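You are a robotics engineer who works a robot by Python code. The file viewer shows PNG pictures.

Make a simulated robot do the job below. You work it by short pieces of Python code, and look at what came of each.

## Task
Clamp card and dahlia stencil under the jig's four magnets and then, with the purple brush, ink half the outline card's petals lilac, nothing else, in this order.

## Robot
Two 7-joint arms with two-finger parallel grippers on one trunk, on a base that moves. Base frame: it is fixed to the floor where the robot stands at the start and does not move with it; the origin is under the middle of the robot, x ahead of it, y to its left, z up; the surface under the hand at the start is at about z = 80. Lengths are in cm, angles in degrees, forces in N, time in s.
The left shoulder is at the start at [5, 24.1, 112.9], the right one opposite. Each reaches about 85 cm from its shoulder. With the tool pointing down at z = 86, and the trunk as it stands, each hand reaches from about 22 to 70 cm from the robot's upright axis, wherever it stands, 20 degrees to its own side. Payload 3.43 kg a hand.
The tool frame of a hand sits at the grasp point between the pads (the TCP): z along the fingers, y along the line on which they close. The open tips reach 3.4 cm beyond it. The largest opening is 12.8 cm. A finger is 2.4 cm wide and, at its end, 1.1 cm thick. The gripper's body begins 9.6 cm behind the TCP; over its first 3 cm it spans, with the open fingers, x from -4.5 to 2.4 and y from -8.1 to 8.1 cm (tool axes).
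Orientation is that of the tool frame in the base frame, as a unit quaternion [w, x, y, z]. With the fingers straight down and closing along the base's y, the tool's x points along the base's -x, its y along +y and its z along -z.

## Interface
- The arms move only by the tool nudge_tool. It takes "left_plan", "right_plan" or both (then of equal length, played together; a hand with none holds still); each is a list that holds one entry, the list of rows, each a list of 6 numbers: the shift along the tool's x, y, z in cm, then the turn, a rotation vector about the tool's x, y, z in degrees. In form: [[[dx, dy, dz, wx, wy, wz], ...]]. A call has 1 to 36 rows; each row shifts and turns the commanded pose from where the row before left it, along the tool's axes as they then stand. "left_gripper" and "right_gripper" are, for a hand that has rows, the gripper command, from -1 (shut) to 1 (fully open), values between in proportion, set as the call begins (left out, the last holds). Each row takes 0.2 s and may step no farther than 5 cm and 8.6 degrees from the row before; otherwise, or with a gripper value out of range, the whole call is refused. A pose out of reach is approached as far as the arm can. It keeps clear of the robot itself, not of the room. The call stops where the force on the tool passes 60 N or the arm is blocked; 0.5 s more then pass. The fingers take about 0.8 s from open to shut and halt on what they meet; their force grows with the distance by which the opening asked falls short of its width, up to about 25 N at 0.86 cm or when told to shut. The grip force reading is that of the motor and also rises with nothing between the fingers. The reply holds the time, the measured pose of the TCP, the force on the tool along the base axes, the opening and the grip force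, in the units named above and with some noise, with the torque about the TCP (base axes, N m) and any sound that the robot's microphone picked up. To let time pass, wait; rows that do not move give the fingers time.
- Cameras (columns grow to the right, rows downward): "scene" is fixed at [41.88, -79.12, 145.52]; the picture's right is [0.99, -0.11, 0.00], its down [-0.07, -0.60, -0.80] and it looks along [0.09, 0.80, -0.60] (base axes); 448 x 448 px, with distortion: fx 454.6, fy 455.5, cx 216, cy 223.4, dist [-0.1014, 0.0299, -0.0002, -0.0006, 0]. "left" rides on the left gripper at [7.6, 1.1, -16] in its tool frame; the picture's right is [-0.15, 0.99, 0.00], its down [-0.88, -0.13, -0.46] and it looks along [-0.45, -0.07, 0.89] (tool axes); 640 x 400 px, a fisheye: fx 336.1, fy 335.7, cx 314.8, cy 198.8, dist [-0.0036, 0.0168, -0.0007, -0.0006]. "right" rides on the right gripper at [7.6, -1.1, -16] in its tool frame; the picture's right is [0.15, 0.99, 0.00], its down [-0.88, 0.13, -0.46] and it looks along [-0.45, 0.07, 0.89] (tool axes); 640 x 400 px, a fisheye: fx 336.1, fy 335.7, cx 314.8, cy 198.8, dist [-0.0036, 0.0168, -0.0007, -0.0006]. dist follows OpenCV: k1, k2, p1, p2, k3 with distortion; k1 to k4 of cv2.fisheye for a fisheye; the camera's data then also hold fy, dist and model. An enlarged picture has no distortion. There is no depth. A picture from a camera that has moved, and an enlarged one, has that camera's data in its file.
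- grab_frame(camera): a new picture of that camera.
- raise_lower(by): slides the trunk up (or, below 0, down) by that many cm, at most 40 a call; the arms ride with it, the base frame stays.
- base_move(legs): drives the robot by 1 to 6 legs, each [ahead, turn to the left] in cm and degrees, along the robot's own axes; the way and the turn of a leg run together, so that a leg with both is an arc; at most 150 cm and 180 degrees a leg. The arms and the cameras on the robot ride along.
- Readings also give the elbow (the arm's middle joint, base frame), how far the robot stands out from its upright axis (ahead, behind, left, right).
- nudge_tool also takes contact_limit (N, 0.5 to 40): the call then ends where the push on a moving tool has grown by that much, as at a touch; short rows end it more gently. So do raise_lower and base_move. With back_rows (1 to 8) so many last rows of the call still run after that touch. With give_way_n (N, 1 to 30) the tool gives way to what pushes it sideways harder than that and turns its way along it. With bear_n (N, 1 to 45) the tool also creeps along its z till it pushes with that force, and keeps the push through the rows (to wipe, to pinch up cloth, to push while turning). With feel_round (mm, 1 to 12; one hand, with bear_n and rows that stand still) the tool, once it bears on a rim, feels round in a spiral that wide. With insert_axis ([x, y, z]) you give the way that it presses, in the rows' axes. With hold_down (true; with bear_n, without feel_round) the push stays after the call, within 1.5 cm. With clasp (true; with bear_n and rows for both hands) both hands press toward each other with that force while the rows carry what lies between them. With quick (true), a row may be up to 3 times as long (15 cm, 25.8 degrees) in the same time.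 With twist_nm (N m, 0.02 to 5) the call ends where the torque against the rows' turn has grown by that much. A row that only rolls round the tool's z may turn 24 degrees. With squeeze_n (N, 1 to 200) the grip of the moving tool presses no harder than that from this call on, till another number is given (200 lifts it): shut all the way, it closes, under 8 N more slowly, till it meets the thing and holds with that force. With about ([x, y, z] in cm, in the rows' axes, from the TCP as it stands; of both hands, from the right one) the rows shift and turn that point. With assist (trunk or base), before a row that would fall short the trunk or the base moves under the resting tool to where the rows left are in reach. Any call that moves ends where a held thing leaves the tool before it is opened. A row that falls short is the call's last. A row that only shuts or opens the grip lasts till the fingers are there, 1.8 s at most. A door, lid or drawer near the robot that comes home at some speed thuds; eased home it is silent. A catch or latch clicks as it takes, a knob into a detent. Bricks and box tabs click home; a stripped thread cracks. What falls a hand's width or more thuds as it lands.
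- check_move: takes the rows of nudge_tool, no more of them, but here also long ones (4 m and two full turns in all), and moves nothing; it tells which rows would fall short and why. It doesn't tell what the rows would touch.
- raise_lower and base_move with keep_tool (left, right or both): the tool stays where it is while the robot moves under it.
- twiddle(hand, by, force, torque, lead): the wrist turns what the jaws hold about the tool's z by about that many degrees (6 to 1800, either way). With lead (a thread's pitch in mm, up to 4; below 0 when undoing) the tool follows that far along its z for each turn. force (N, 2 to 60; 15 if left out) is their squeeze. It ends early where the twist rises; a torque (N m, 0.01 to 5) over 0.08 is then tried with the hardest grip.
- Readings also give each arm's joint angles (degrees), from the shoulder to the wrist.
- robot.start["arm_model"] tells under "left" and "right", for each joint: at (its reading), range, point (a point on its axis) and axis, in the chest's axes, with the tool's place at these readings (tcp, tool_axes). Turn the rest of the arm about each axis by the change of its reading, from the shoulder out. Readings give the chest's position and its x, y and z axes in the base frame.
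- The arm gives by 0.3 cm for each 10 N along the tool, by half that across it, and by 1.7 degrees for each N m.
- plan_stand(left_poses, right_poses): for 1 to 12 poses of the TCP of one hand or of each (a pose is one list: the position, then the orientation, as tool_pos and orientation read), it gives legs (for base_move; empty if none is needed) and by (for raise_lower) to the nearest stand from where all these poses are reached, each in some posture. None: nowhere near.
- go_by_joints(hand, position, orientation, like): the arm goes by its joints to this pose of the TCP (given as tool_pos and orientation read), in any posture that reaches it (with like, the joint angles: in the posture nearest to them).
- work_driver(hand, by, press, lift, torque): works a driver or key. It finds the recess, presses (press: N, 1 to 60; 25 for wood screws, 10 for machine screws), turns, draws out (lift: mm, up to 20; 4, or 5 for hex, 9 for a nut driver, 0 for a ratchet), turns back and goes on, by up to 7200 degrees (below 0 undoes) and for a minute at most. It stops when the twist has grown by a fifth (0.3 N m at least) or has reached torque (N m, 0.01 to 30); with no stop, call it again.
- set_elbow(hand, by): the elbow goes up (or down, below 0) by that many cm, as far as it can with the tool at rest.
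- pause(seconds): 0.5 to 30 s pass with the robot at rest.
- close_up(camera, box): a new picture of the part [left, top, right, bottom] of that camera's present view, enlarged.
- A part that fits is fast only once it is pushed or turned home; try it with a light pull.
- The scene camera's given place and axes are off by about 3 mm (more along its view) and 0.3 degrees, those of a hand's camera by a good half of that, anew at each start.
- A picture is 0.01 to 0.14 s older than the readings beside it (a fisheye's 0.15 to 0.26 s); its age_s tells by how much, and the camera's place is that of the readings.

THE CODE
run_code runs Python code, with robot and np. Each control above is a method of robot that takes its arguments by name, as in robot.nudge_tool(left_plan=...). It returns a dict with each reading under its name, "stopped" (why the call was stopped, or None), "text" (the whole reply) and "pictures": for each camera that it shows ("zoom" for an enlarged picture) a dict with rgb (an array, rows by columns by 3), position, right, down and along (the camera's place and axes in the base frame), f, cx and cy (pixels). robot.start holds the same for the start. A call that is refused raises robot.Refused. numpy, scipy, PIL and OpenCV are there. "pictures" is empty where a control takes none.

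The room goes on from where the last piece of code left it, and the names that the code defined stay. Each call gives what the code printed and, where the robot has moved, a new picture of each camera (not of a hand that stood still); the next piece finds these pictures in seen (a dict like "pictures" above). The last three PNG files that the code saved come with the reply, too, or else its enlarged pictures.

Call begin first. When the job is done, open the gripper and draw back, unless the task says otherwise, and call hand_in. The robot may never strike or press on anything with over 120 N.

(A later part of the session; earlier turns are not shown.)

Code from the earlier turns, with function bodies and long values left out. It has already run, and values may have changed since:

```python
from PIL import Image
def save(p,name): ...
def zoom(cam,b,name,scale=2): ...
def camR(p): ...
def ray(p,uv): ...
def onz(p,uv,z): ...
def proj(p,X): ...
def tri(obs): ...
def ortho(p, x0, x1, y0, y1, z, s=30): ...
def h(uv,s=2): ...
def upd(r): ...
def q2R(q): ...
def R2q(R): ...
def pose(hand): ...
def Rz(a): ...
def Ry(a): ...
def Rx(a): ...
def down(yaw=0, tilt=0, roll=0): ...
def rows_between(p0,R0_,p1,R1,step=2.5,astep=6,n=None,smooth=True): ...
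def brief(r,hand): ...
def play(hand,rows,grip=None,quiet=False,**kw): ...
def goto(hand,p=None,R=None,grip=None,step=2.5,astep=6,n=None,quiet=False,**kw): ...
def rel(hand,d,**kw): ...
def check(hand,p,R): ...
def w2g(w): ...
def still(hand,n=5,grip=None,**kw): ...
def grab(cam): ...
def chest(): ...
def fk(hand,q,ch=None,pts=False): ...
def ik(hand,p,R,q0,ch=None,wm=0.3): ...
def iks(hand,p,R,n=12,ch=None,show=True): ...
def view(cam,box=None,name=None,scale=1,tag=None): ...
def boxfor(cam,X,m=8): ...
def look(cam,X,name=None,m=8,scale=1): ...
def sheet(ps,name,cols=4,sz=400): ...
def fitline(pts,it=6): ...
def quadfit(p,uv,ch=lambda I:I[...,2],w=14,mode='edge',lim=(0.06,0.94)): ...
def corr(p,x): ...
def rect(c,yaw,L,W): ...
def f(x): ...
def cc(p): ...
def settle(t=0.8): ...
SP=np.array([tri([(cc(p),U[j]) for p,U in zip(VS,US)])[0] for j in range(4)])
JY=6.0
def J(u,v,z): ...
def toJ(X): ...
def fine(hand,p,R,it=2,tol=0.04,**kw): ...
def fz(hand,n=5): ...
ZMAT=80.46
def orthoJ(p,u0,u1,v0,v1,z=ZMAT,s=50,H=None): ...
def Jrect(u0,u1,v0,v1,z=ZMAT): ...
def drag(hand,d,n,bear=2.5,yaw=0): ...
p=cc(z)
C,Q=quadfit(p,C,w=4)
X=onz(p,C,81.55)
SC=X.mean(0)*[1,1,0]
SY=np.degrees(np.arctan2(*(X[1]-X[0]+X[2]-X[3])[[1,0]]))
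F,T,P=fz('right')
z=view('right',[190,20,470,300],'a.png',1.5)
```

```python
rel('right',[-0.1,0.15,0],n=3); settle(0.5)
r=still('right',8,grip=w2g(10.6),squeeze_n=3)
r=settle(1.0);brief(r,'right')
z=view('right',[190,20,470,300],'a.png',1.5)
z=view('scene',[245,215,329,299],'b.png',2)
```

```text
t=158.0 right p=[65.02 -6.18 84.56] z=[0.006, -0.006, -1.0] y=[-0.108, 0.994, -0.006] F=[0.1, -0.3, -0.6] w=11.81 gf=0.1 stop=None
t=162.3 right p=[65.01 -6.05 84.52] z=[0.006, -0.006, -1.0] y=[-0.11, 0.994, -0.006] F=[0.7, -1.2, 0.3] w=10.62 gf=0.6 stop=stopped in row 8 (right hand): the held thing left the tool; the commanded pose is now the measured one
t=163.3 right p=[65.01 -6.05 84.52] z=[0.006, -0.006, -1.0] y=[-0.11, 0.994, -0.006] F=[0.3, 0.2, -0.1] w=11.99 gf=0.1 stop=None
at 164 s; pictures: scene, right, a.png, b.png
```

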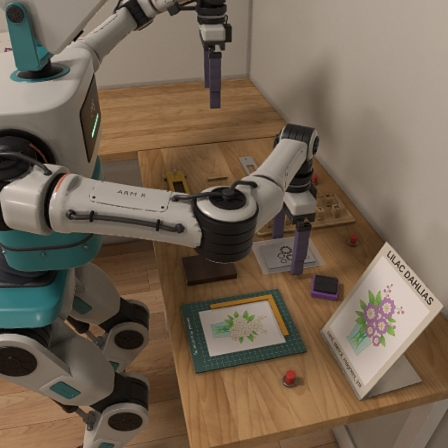

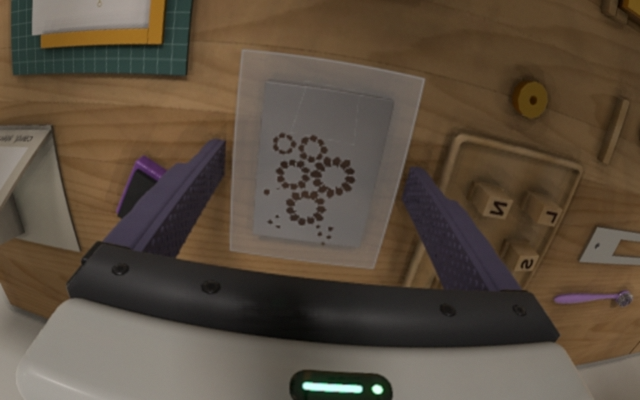

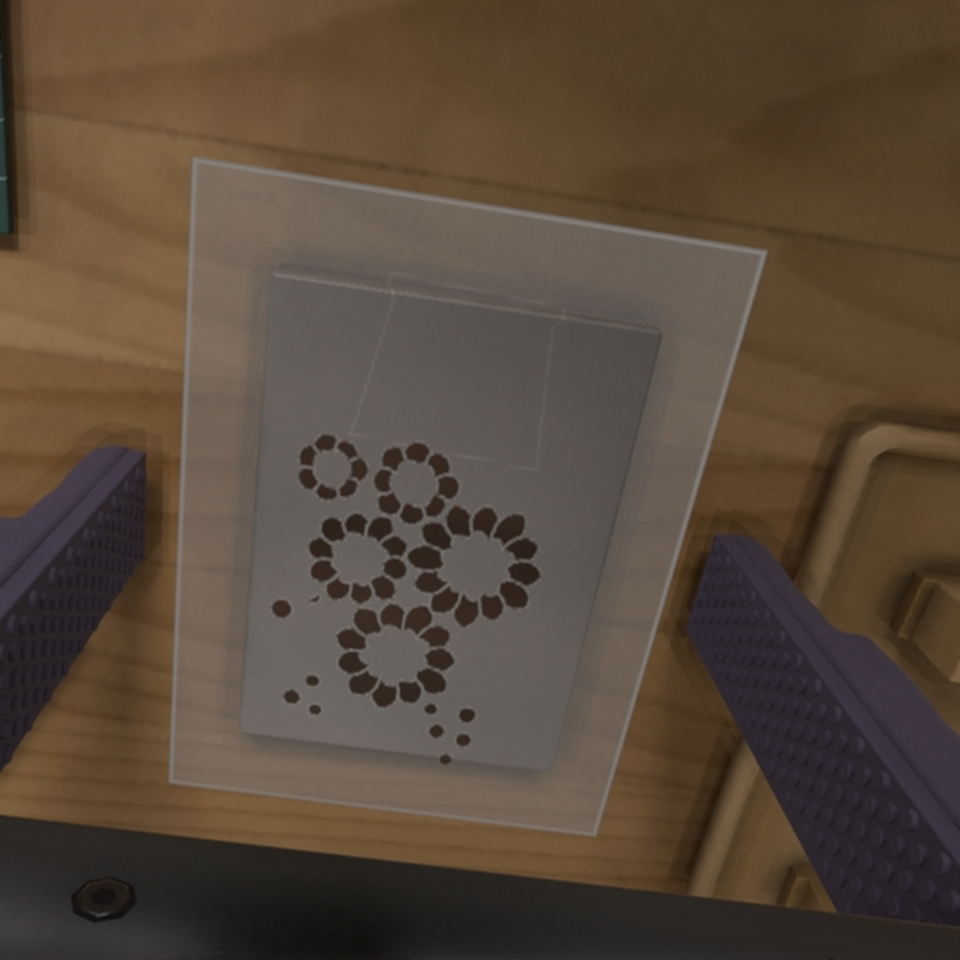

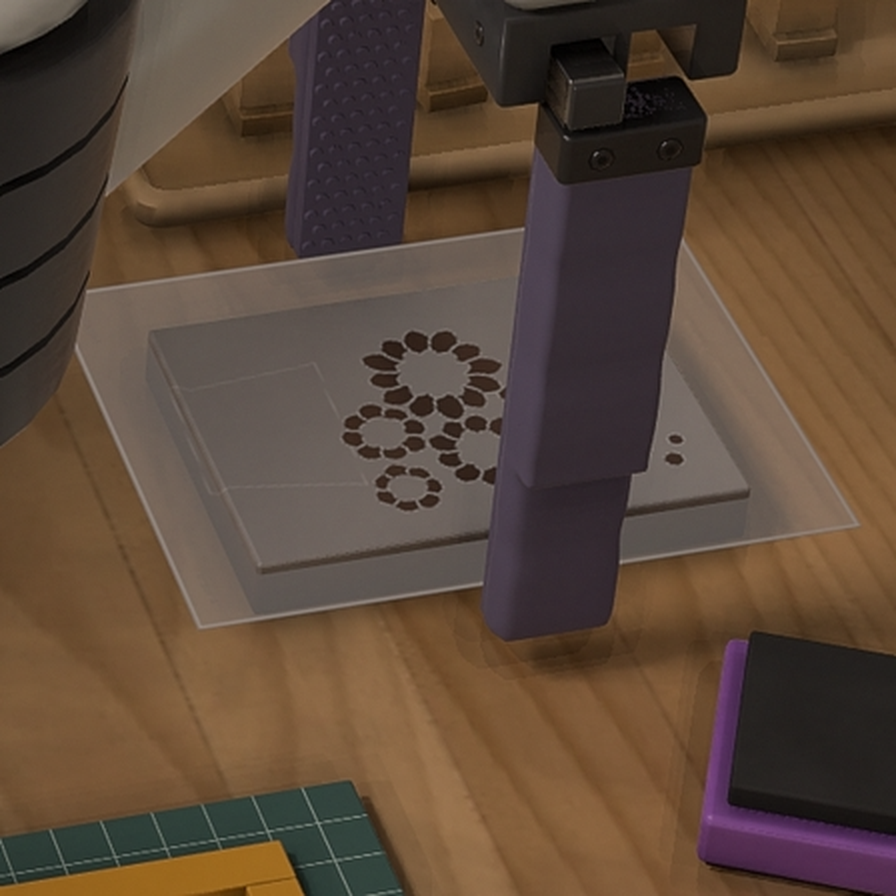

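```python
for i in range(3):
    r=settle(0.5);brief(r,'right')
r=still('right',4)
print(r['text'])
```

```text
t=164.3 right p=[65.01 -6.05 84.52] z=[0.006, -0.006, -1.0] y=[-0.11, 0.994, -0.006] F=[-0.1, -0.4, -0.2] w=10.75 gf=1.9 stop=None
t=164.8 right p=[65.01 -6.05 84.52] z=[0.006, -0.006, -1.0] y=[-0.11, 0.994, -0.006] F=[0.8, 0.4, -0.4] w=10.75 gf=1.8 stop=None
t=165.4 right p=[65.01 -6.05 84.52] z=[0.006, -0.006, -1.0] y=[-0.11, 0.994, -0.006] F=[-0.5, 0.6, 1.0] w=10.75 gf=1.7 stop=None
t=166.2 right p=[65.01 -6.05 84.52] z=[0.006, -0.006, -1.0] y=[-0.11, 0.994, -0.006] F=[0.1, -1.1, 0.1] w=10.75 gf=1.6 stop=None
time_s: 166.2
left_tool_pos: [52.18, 27.06, 107.92]
left_orientation: [0.0, -0.001, 1.0, 0.0]
left_force: [0.2, 0.0, -0.2]
left_mean force: [-0.14, 0.05, -0.05]
left_ft_torque: [0.0, 0.02, 0.01]
left_gripper_width: 12.81
left_finger_force: 0.1
left_joint angles: [116.8, 56.7, -87.1, 107.2, -67.5, 109.2, -125.1]
left_elbow: [34.56, 48.87, 120.93]
right_tool_pos: [65.01, -6.05, 84.52]
right_orientation: [0.003, -0.055, 0.998, -0.003]
right_force: [0.1, -1.1, 0.1]
right_mean force: [-0.12, 0.05, 0.23]
right_ft_torque: [-0.03, 0.0, 0.02]
right_gripper_width: 10.75
right_finger_force: 1.6
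right_joint angles: [83.7, 16.3, -88.4, 76.0, -96.4, 88.5, -126.5]
right_elbow: [47.84, -31.16, 109.13]
right joints allow a turn about the tool's z of: [300.0, -40.0]
trunk travel left (down, up): [-29.6, 10.5]
robot x, y, heading: [12.7, 0.43, 0.2]
stands out: [56.7, 28.0, 55.2, 37.1]
chest position: [12.89, 0.0, 112.53]
chest axes: [[1.0, 0.0008, 0.0], [-0.0008, 1.0, 0.0], [0.0, 0.0, 1.0]]
at 166 s; pictures: scene
```

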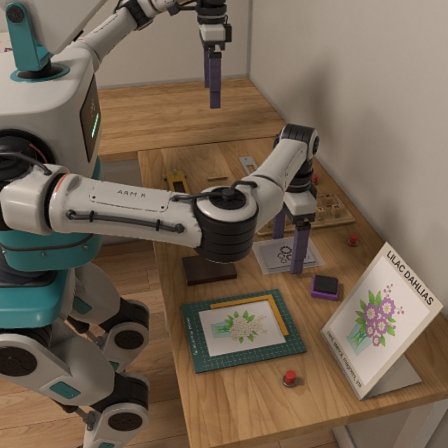

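```python
z=view('right',[190,20,470,300],'a.png',1)
r=play('right',[[0,0,-0.15,0,0,0]]*8)
for i in range(3):
    r=settle(1.0);brief(r,'right')
z=view('right',[190,20,470,300],'b.png',1.5)
z=view('scene',[245,215,329,299],'c.png',2)
```

```text
t=168.9 right p=[65.02 -6.14 85.85] z=[0.008, -0.004, -1.0] y=[-0.11, 0.994, -0.004] F=[-0.7, 0.5, -0.2] w=11.61 gf=0.0 stop=stopped in row 8 (right hand): the held thing left the tool; the commanded pose is now the measured one
t=169.9 right p=[65.02 -6.15 85.85] z=[0.008, -0.004, -1.0] y=[-0.11, 0.994, -0.004] F=[-0.4, -0.5, -0.2] w=10.71 gf=0.1 stop=None
t=170.9 right p=[65.02 -6.15 85.85] z=[0.008, -0.004, -1.0] y=[-0.11, 0.994, -0.004] F=[0.0, 0.3, -0.5] w=10.71 gf=0.1 stop=None
t=171.9 right p=[65.02 -6.15 85.85] z=[0.008, -0.004, -1.0] y=[-0.11, 0.994, -0.004] F=[0.1, 0.2, -0.8] w=10.97 gf=0.1 stop=None
at 172 s; pictures: scene, right, a.png, b.png, c.png
```

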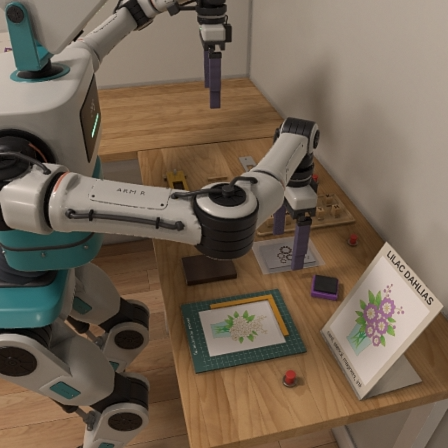

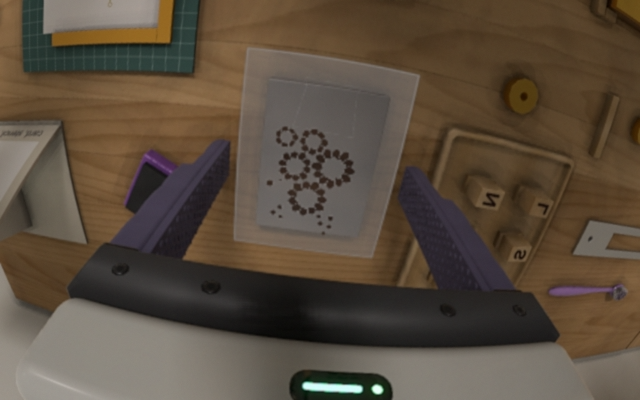

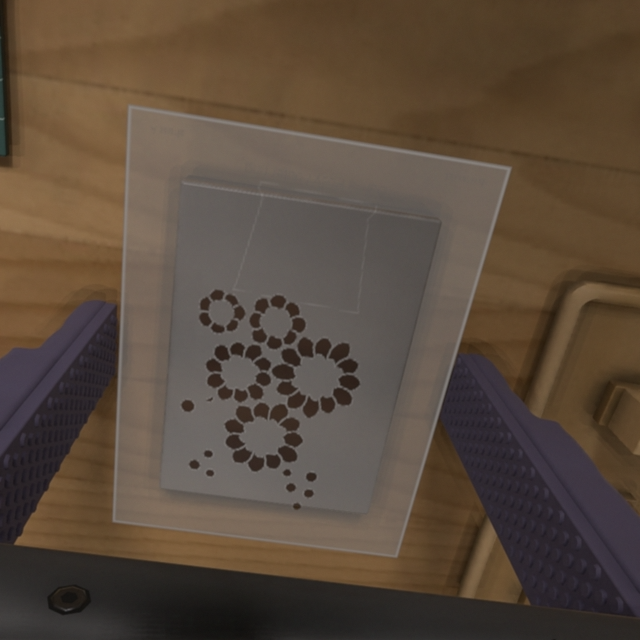

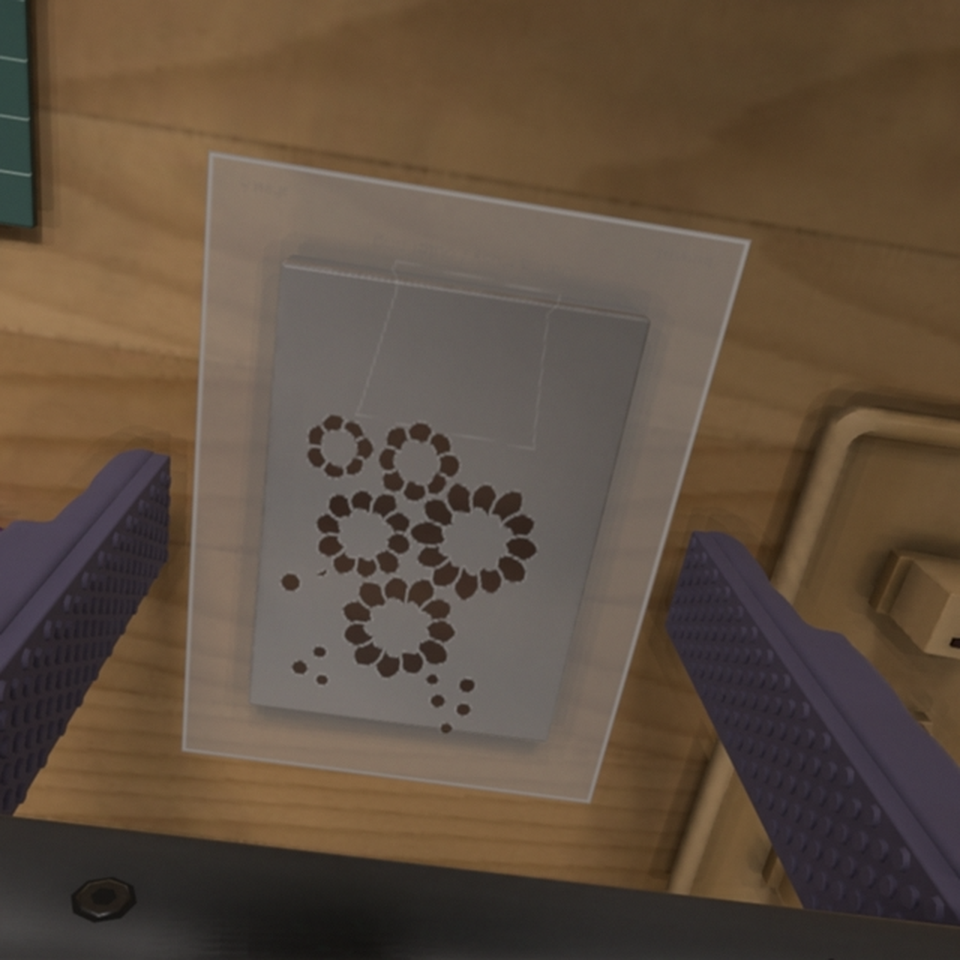

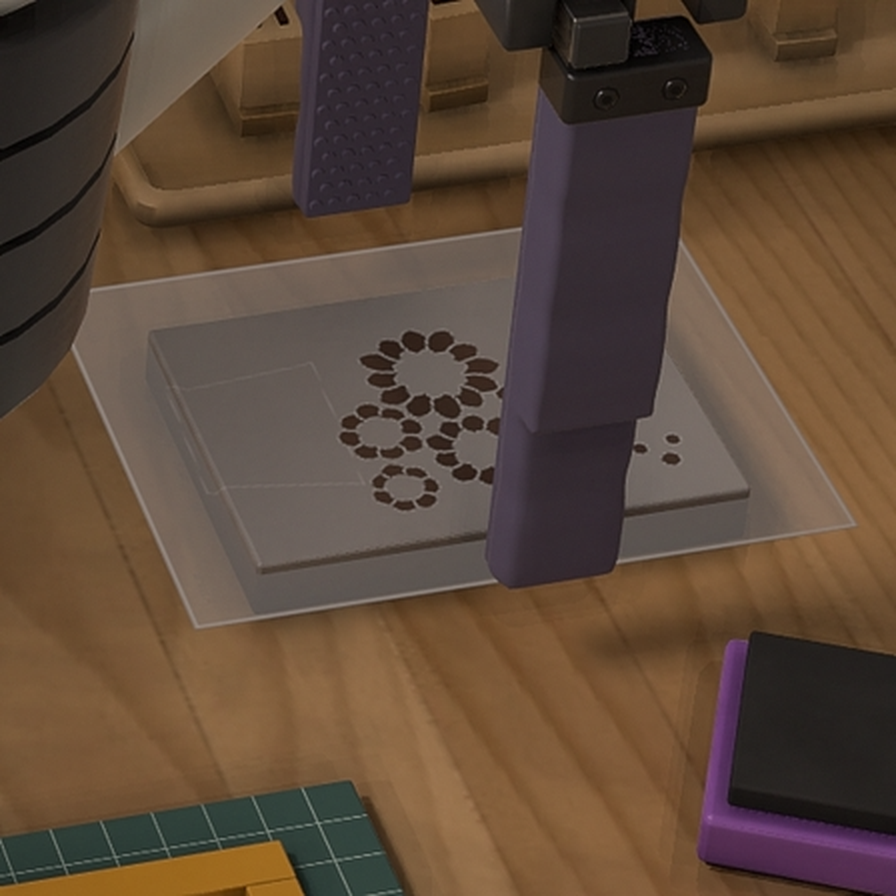

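```python
still('right',6,grip=w2g(11.9))
fine('right',SC+[-0.05,0.05,84.45],down(SY),step=0.3,it=1)
r=still('right',8,grip=w2g(10.0),squeeze_n=3)
for i in range(6):
    r=settle(1.0);brief(r,'right')
z=view('right',[190,20,470,300],'b.png',1.5)
z=view('scene',[245,215,329,299],'c.png',2)
```

```text
t=173.8 right p=[65.02 -6.15 85.85] z=[0.008, -0.004, -1.0] y=[-0.11, 0.994, -0.004] F=[-0.7, 0.4, -0.5] w=11.88 gf=0.0 stop=None
t=177.1 right p=[64.89 -6.16 84.61] z=[-0.0, 0.002, -1.0] y=[-0.102, 0.995, 0.002] F=[-0.1, 0.4, -0.1] w=11.88 gf=0.1 stop=None
t=180.5 right p=[64.92 -6.3  84.59] z=[0.0, 0.0, -1.0] y=[-0.102, 0.995, 0.0] F=[0.3, 0.4, -1.1] w=10.77 gf=2.2 stop=None
t=181.5 right p=[64.92 -6.3  84.59] z=[0.0, 0.0, -1.0] y=[-0.102, 0.995, 0.0] F=[0.5, -0.3, 0.1] w=10.77 gf=1.7 stop=None
t=182.5 right p=[64.92 -6.3  84.59] z=[0.0, 0.0, -1.0] y=[-0.102, 0.995, 0.0] F=[0.2, 0.0, 0.9] w=10.77 gf=2.3 stop=None
t=183.5 right p=[64.92 -6.3  84.59] z=[0.0, 0.0, -1.0] y=[-0.102, 0.995, 0.0] F=[0.1, -0.2, -0.5] w=10.77 gf=2.5 stop=None
t=184.5 right p=[64.92 -6.3  84.59] z=[0.0, 0.0, -1.0] y=[-0.102, 0.995, 0.0] F=[0.7, -0.4, -0.1] w=10.77 gf=2.2 stop=None
t=185.5 right p=[64.92 -6.3  84.59] z=[0.0, 0.0, -1.0] y=[-0.102, 0.995, 0.0] F=[-0.2, -0.2, -0.6] w=10.77 gf=2.4 stop=None
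t=186.5 right p=[64.92 -6.3  84.59] z=[0.0, 0.0, -1.0] y=[-0.102, 0.995, 0.0] F=[-0.2, -0.2, 0.1] w=10.77 gf=2.4 stop=None
at 187 s; pictures: scene, right, b.png, c.png
```

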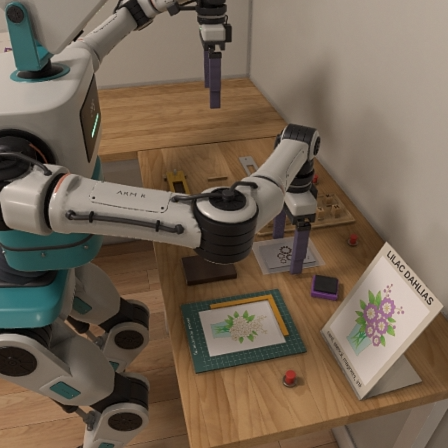

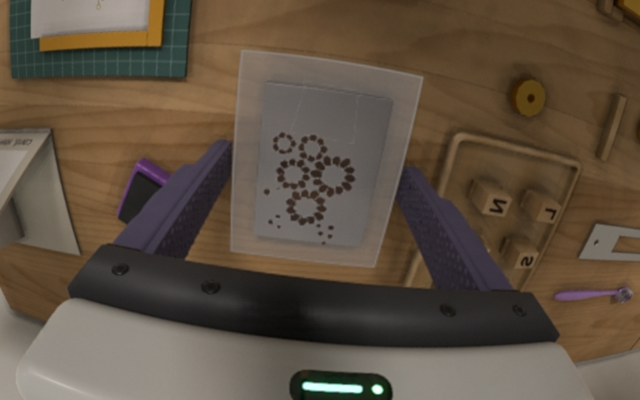

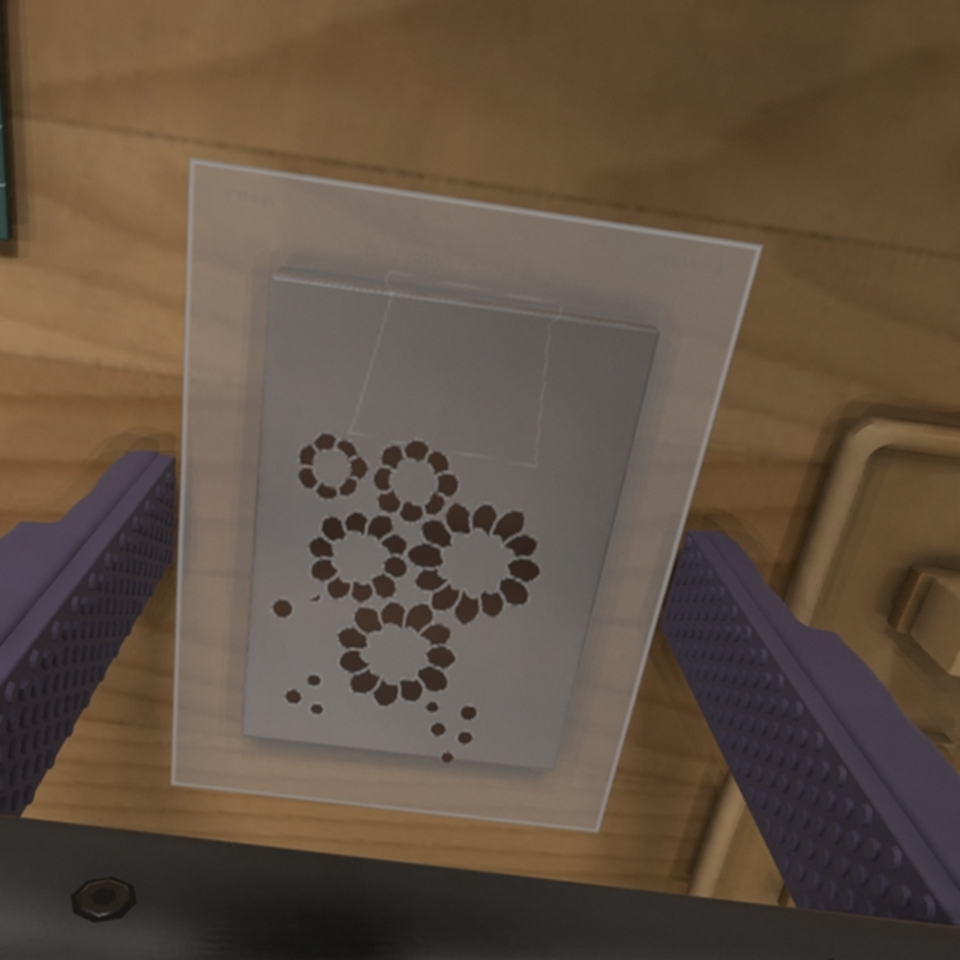

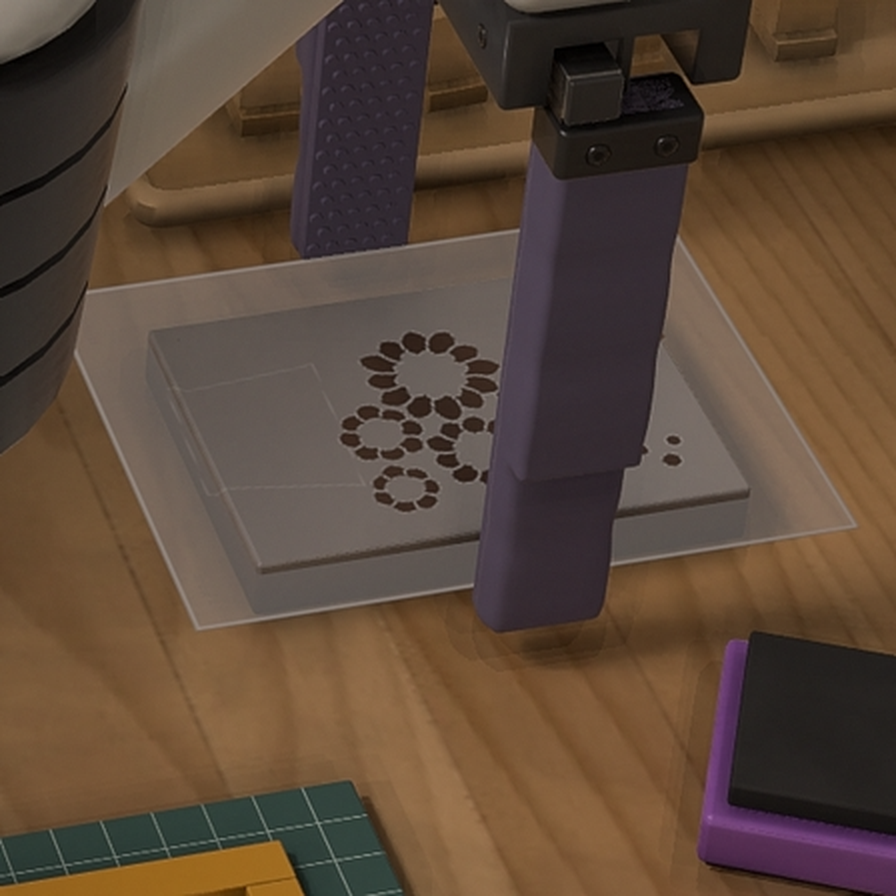

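```python
r=play('right',[[0,0,-0.15,0,0,0]]*12)
for i in range(5):
    r=settle(1.0);brief(r,'right')
z=view('right',[190,20,470,300],'b.png',1.5)
z=view('scene',[245,210,329,294],'c.png',2)
```

```text
t=189.8 right p=[64.82 -6.27 86.36] z=[0.0, 0.0, -1.0] y=[-0.102, 0.995, 0.0] F=[-0.3, 0.1, 0.9] w=9.97 gf=1.4 stop=stopped in row 12 (right hand): the held thing left the tool; the commanded pose is now the measured one
t=190.8 right p=[64.82 -6.26 86.36] z=[0.0, 0.0, -1.0] y=[-0.102, 0.995, 0.0] F=[0.0, 1.1, 0.4] w=9.97 gf=1.1 stop=None
t=191.8 right p=[64.82 -6.26 86.36] z=[0.0, 0.0, -1.0] y=[-0.102, 0.995, 0.0] F=[-0.1, 0.6, 0.3] w=9.97 gf=0.8 stop=None
t=192.8 right p=[64.82 -6.26 86.36] z=[0.0, 0.0, -1.0] y=[-0.102, 0.995, 0.0] F=[0.1, 0.2, 0.2] w=9.97 gf=0.4 stop=None
t=193.8 right p=[64.82 -6.26 86.36] z=[0.0, 0.0, -1.0] y=[-0.102, 0.995, 0.0] F=[0.0, -0.5, 0.6] w=9.97 gf=0.8 stop=None
t=194.8 right p=[64.82 -6.26 86.36] z=[0.0, 0.0, -1.0] y=[-0.102, 0.995, 0.0] F=[-0.1, -0.8, -0.6] w=9.97 gf=0.9 stop=None
at 195 s; pictures: scene, right, b.png, c.png
```

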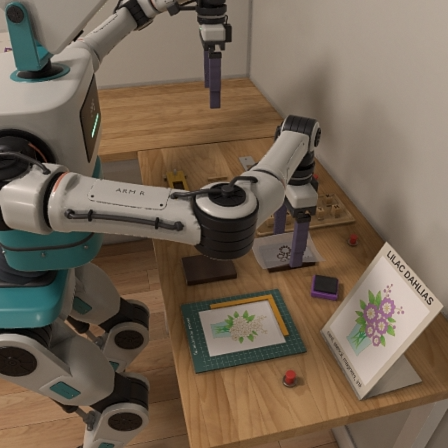

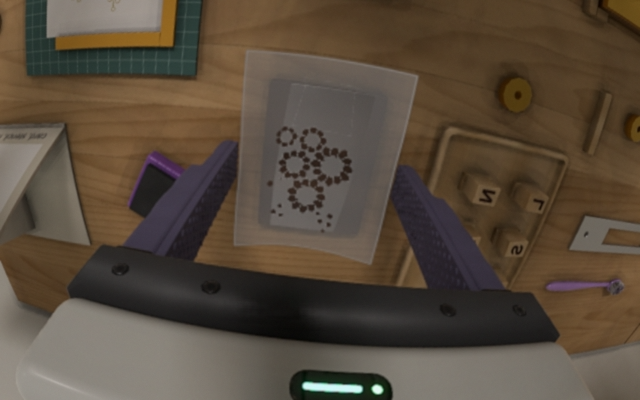

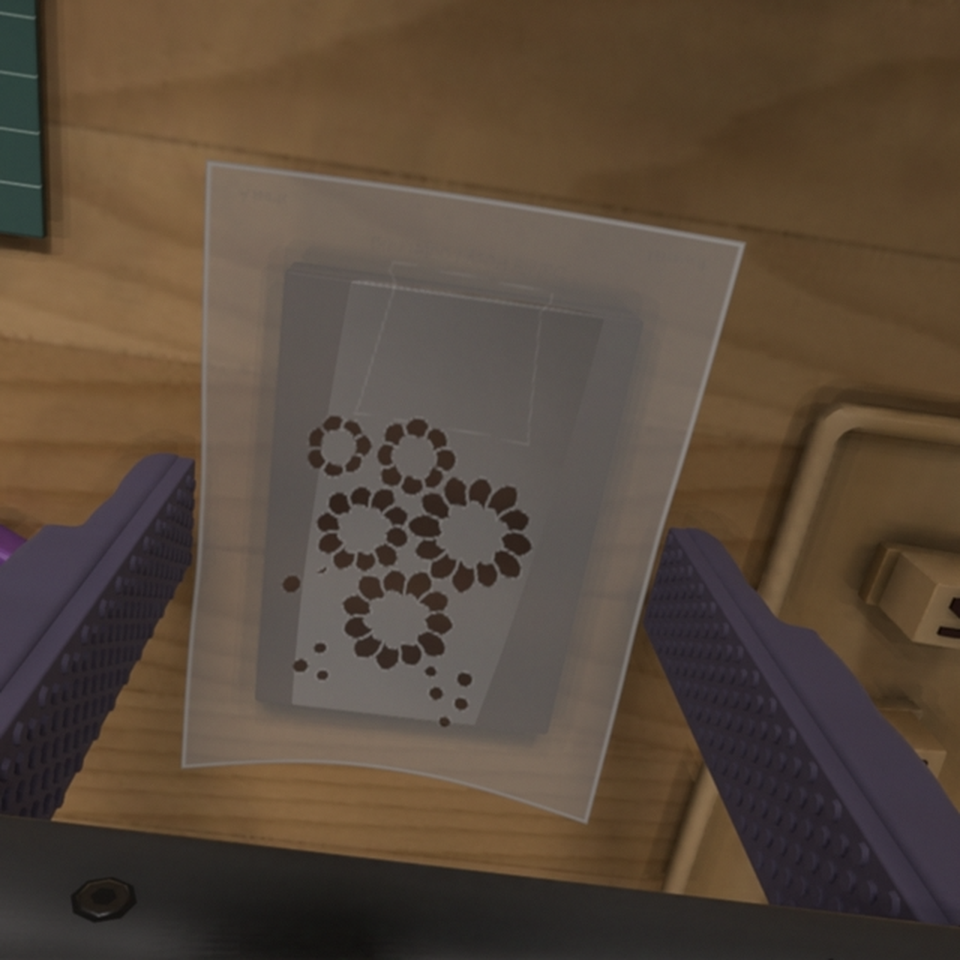

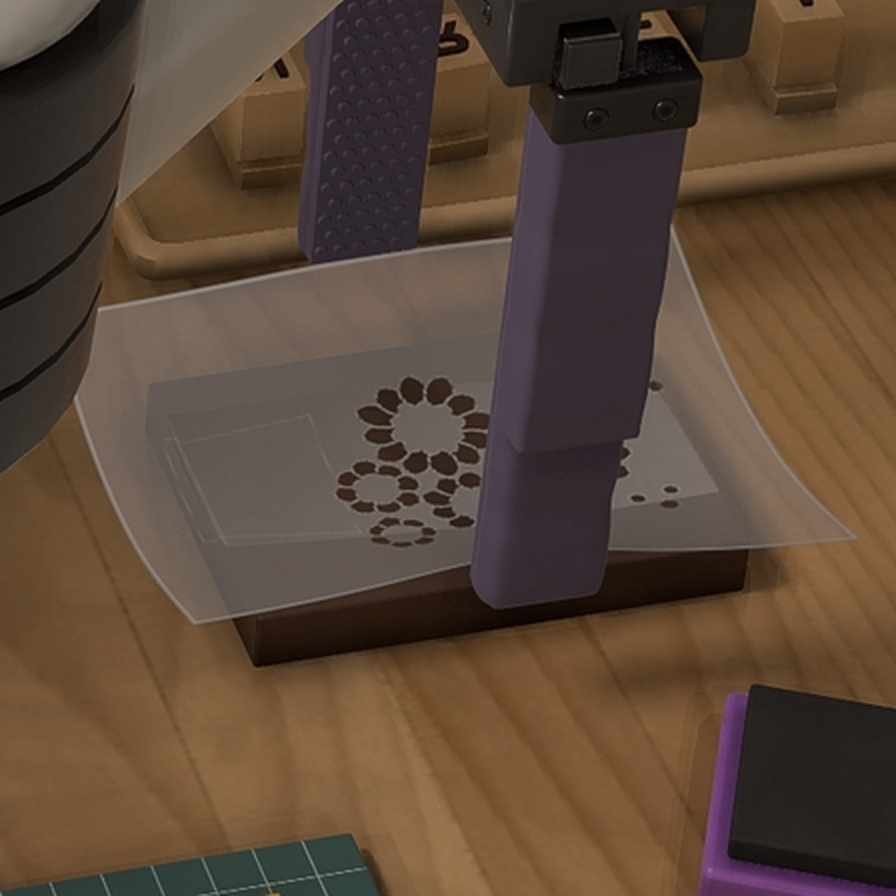

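```python
r=play('right',[[0,0,-0.2,0,0,0]]*9)
for i in range(2):
    r=settle(1.0);brief(r,'right')
z=view('right',[190,20,470,300],'b.png',1.5)
z=view('scene',[245,200,329,284],'c.png',2)
```

```text
t=196.9 right p=[64.73 -6.22 88.22] z=[0.0, 0.0, -1.0] y=[-0.102, 0.995, 0.0] F=[-0.6, -0.1, -1.2] w=9.93 gf=0.8 stop=None
t=197.9 right p=[64.72 -6.21 88.2 ] z=[0.0, 0.0, -1.0] y=[-0.102, 0.995, 0.0] F=[0.0, -1.0, 0.6] w=9.93 gf=0.8 stop=None
t=198.9 right p=[64.72 -6.21 88.2 ] z=[0.0, 0.0, -1.0] y=[-0.102, 0.995, 0.0] F=[-0.1, 0.6, 0.0] w=9.93 gf=0.9 stop=None
at 199 s; pictures: scene, right, b.png, c.png
```

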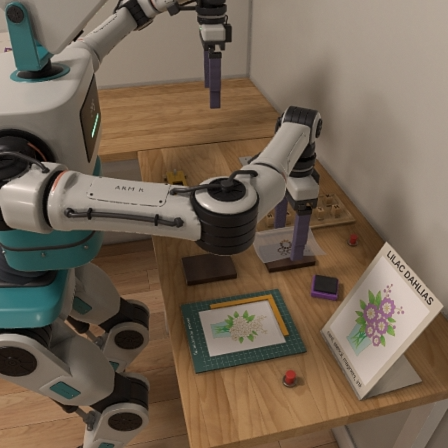

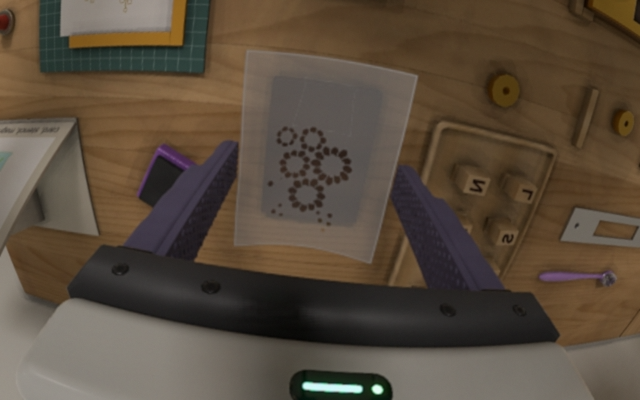

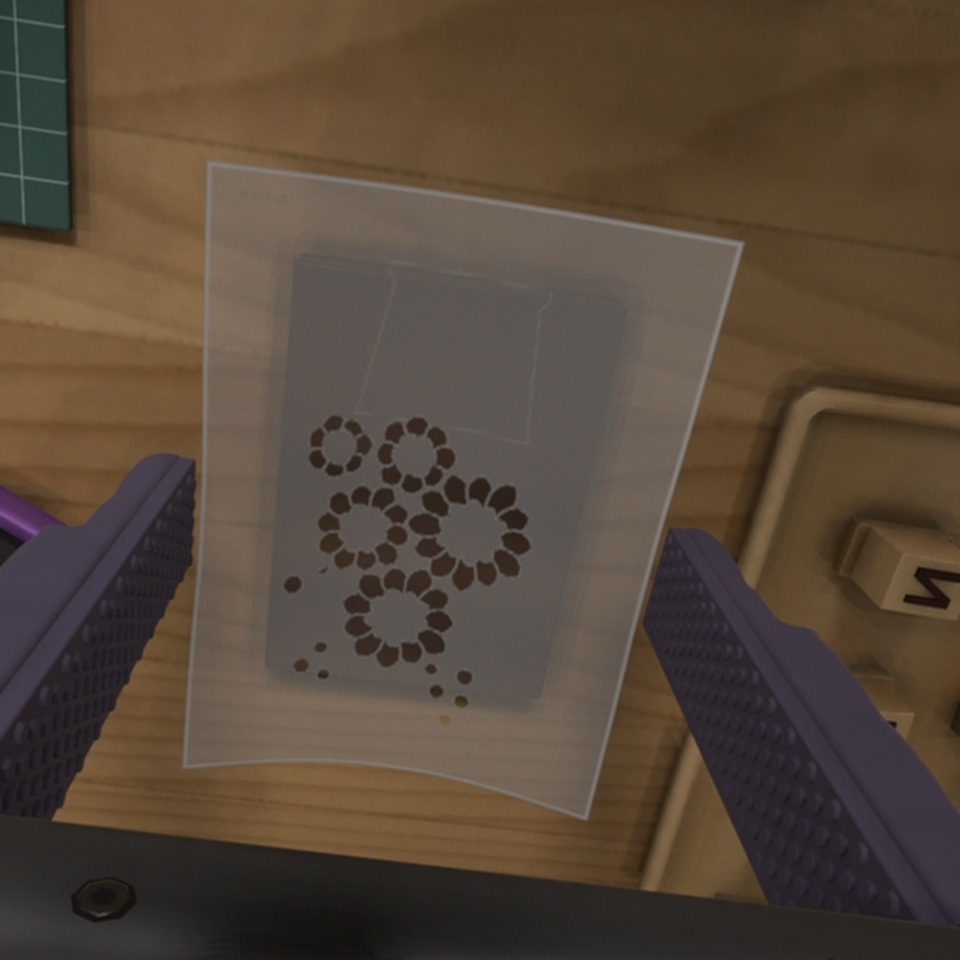

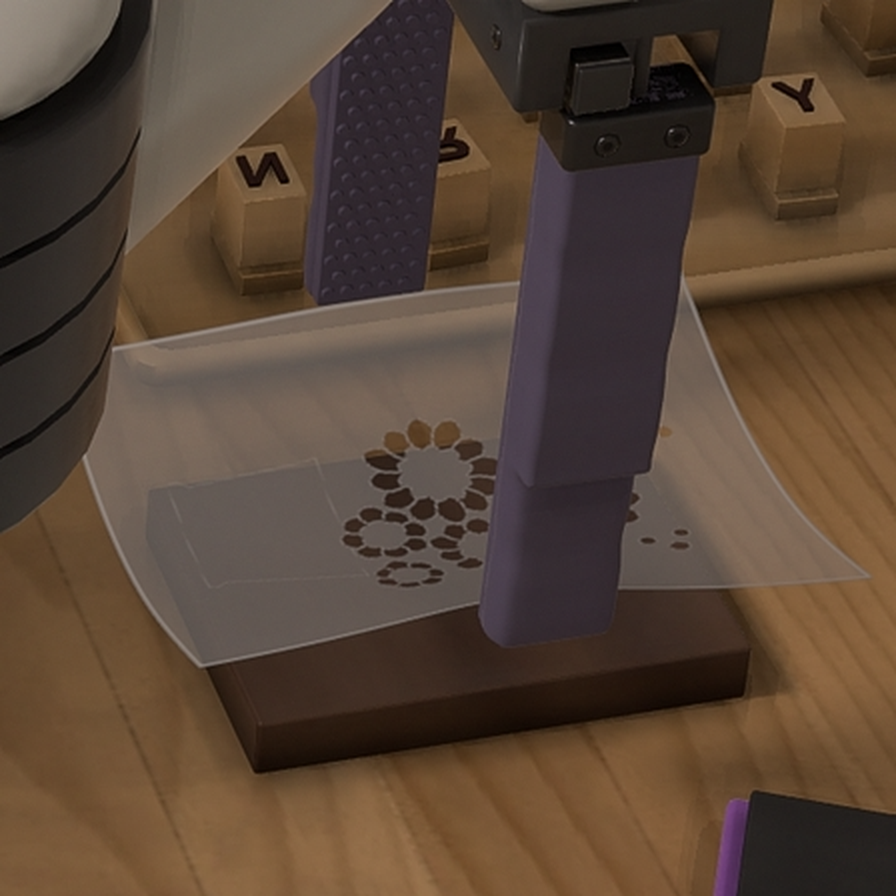

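```python
goto('right',[57,-12,88.2],down(JY),step=1.3)
goto('right',J(-7.45,-5.85,87.6),down(JY),step=1.3)
goto('right',J(-7.45,-5.85,86.2),down(JY),step=0.4)
z=view('right',[190,20,470,300],'b.png',1.5)
z=view('scene',[185,275,305,395],'c.png',2)
print(toJ(pose('right')[0]))
```

```text
t=201.2 right p=[ 57.18 -12.24  88.08] z=[0.002, 0.002, -1.0] y=[-0.102, 0.995, 0.002] F=[-1.1, 0.3, -0.2] w=9.93 gf=0.3 stop=None
t=204.2 right p=[ 51.63 -25.07  87.76] z=[-0.0, 0.006, -1.0] y=[-0.102, 0.995, 0.006] F=[0.0, 0.4, -0.2] w=9.93 gf=0.4 stop=None
t=205.7 right p=[ 51.72 -25.36  86.  ] z=[-0.002, -0.008, -1.0] y=[-0.112, 0.994, -0.008] F=[0.3, 0.4, -0.2] w=9.93 gf=0.4 stop=None
[-7.46 -5.93 86.  ]
at 206 s; pictures: scene, right, b.png, c.png
```

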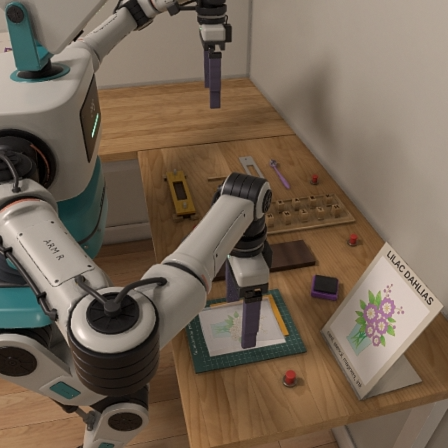

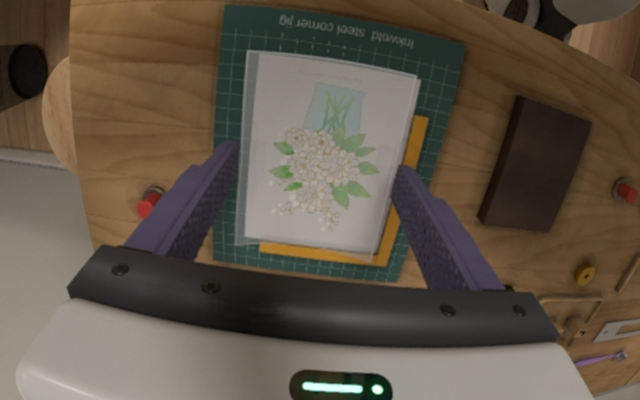

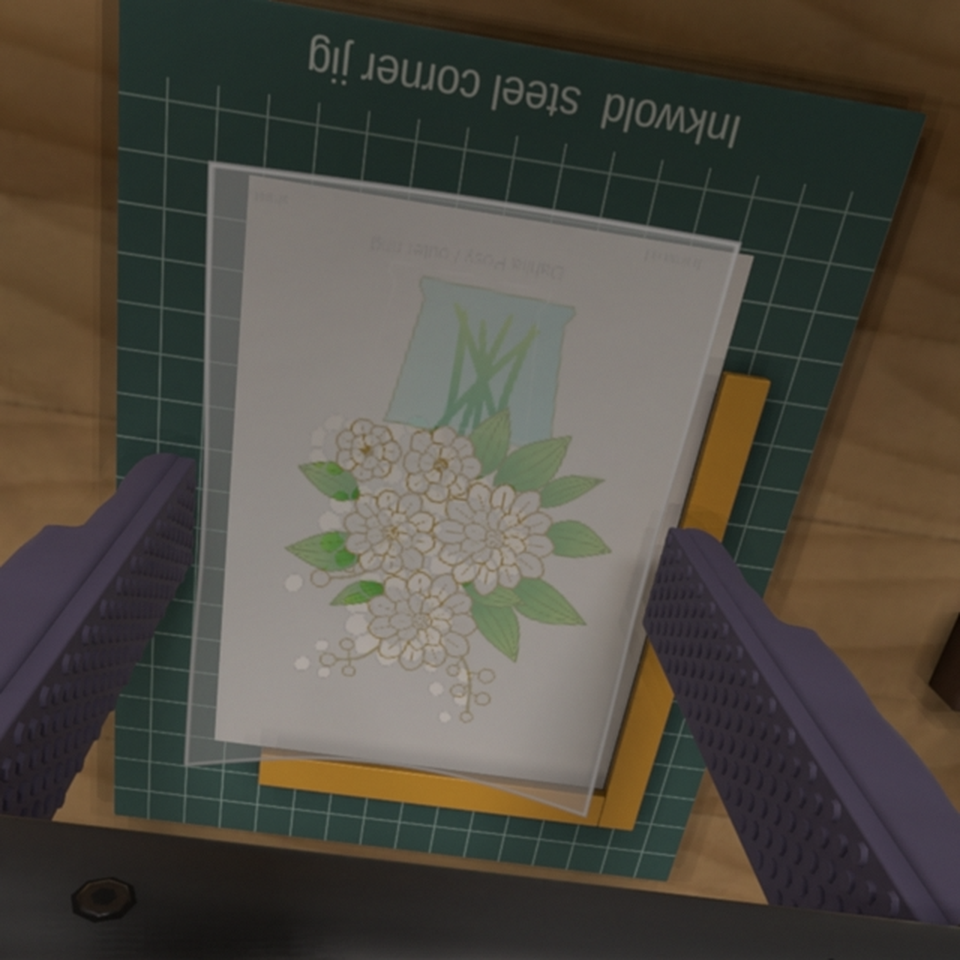

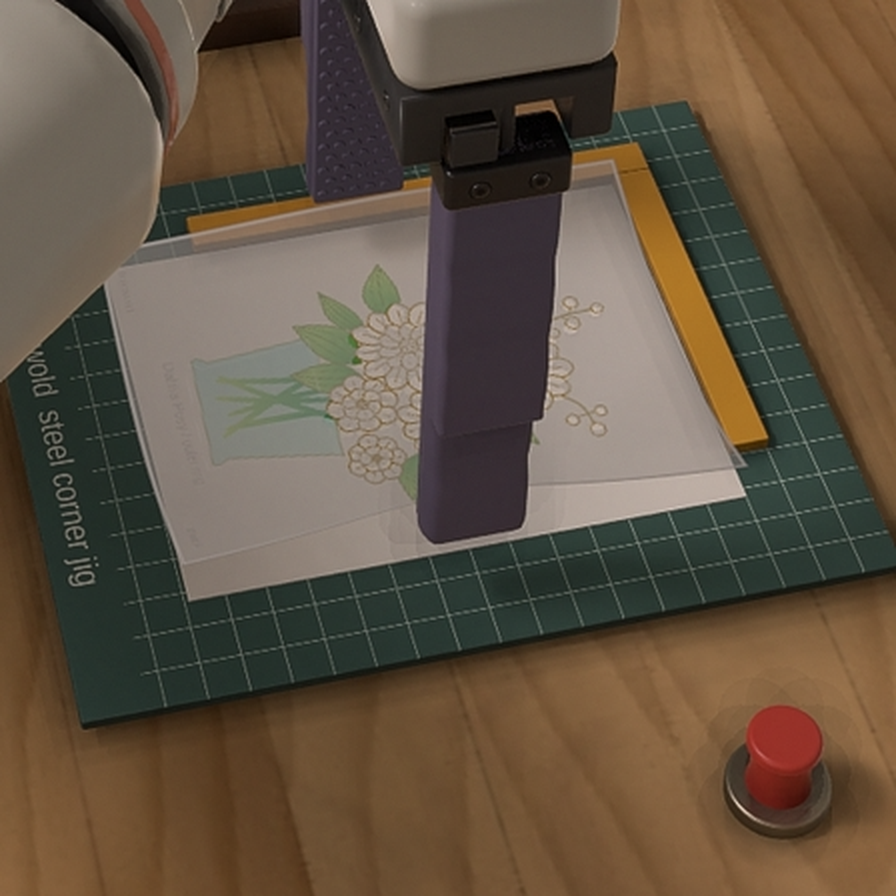

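```python
r=play('right',[[0,0,0.15,0,0,0]]*5)
settle(0.5)
z=view('right',[190,20,470,300],'a.png',1)
still('right',6,grip=w2g(11.6),squeeze_n=200)
goto('right',J(-4.5,-5.4,88),down(JY),step=0.7)
still('right',4,grip=1)
settle()
z=look('right',Jrect(-14.5,1,-11.2,1),'b.png')
Image.fromarray(orthoJ(z,-15,1.5,-11.8,1.5,s=70)).save('c.png')
```

```text
t=207.0 right p=[ 51.74 -25.29  85.47] z=[-0.002, -0.008, -1.0] y=[-0.11, 0.994, -0.008] F=[0.7, 0.7, 0.7] w=9.96 gf=1.6 stop=None
t=209.2 right p=[ 51.74 -25.27  85.47] z=[0.0, -0.006, -1.0] y=[-0.11, 0.994, -0.006] F=[0.0, -0.1, 0.6] w=11.6 gf=0.1 stop=None
t=211.1 right p=[ 54.51 -24.66  87.87] z=[-0.004, -0.0, -1.0] y=[-0.104, 0.995, 0.0] F=[0.3, 0.0, -0.5] w=11.6 gf=0.0 stop=None
t=212.5 right p=[ 54.52 -24.69  87.87] z=[-0.002, -0.0, -1.0] y=[-0.104, 0.995, 0.0] F=[0.2, 0.2, 0.2] w=12.77 gf=0.1 stop=None
at 213 s; pictures: scene, right, a.png, b.png, c.png
```

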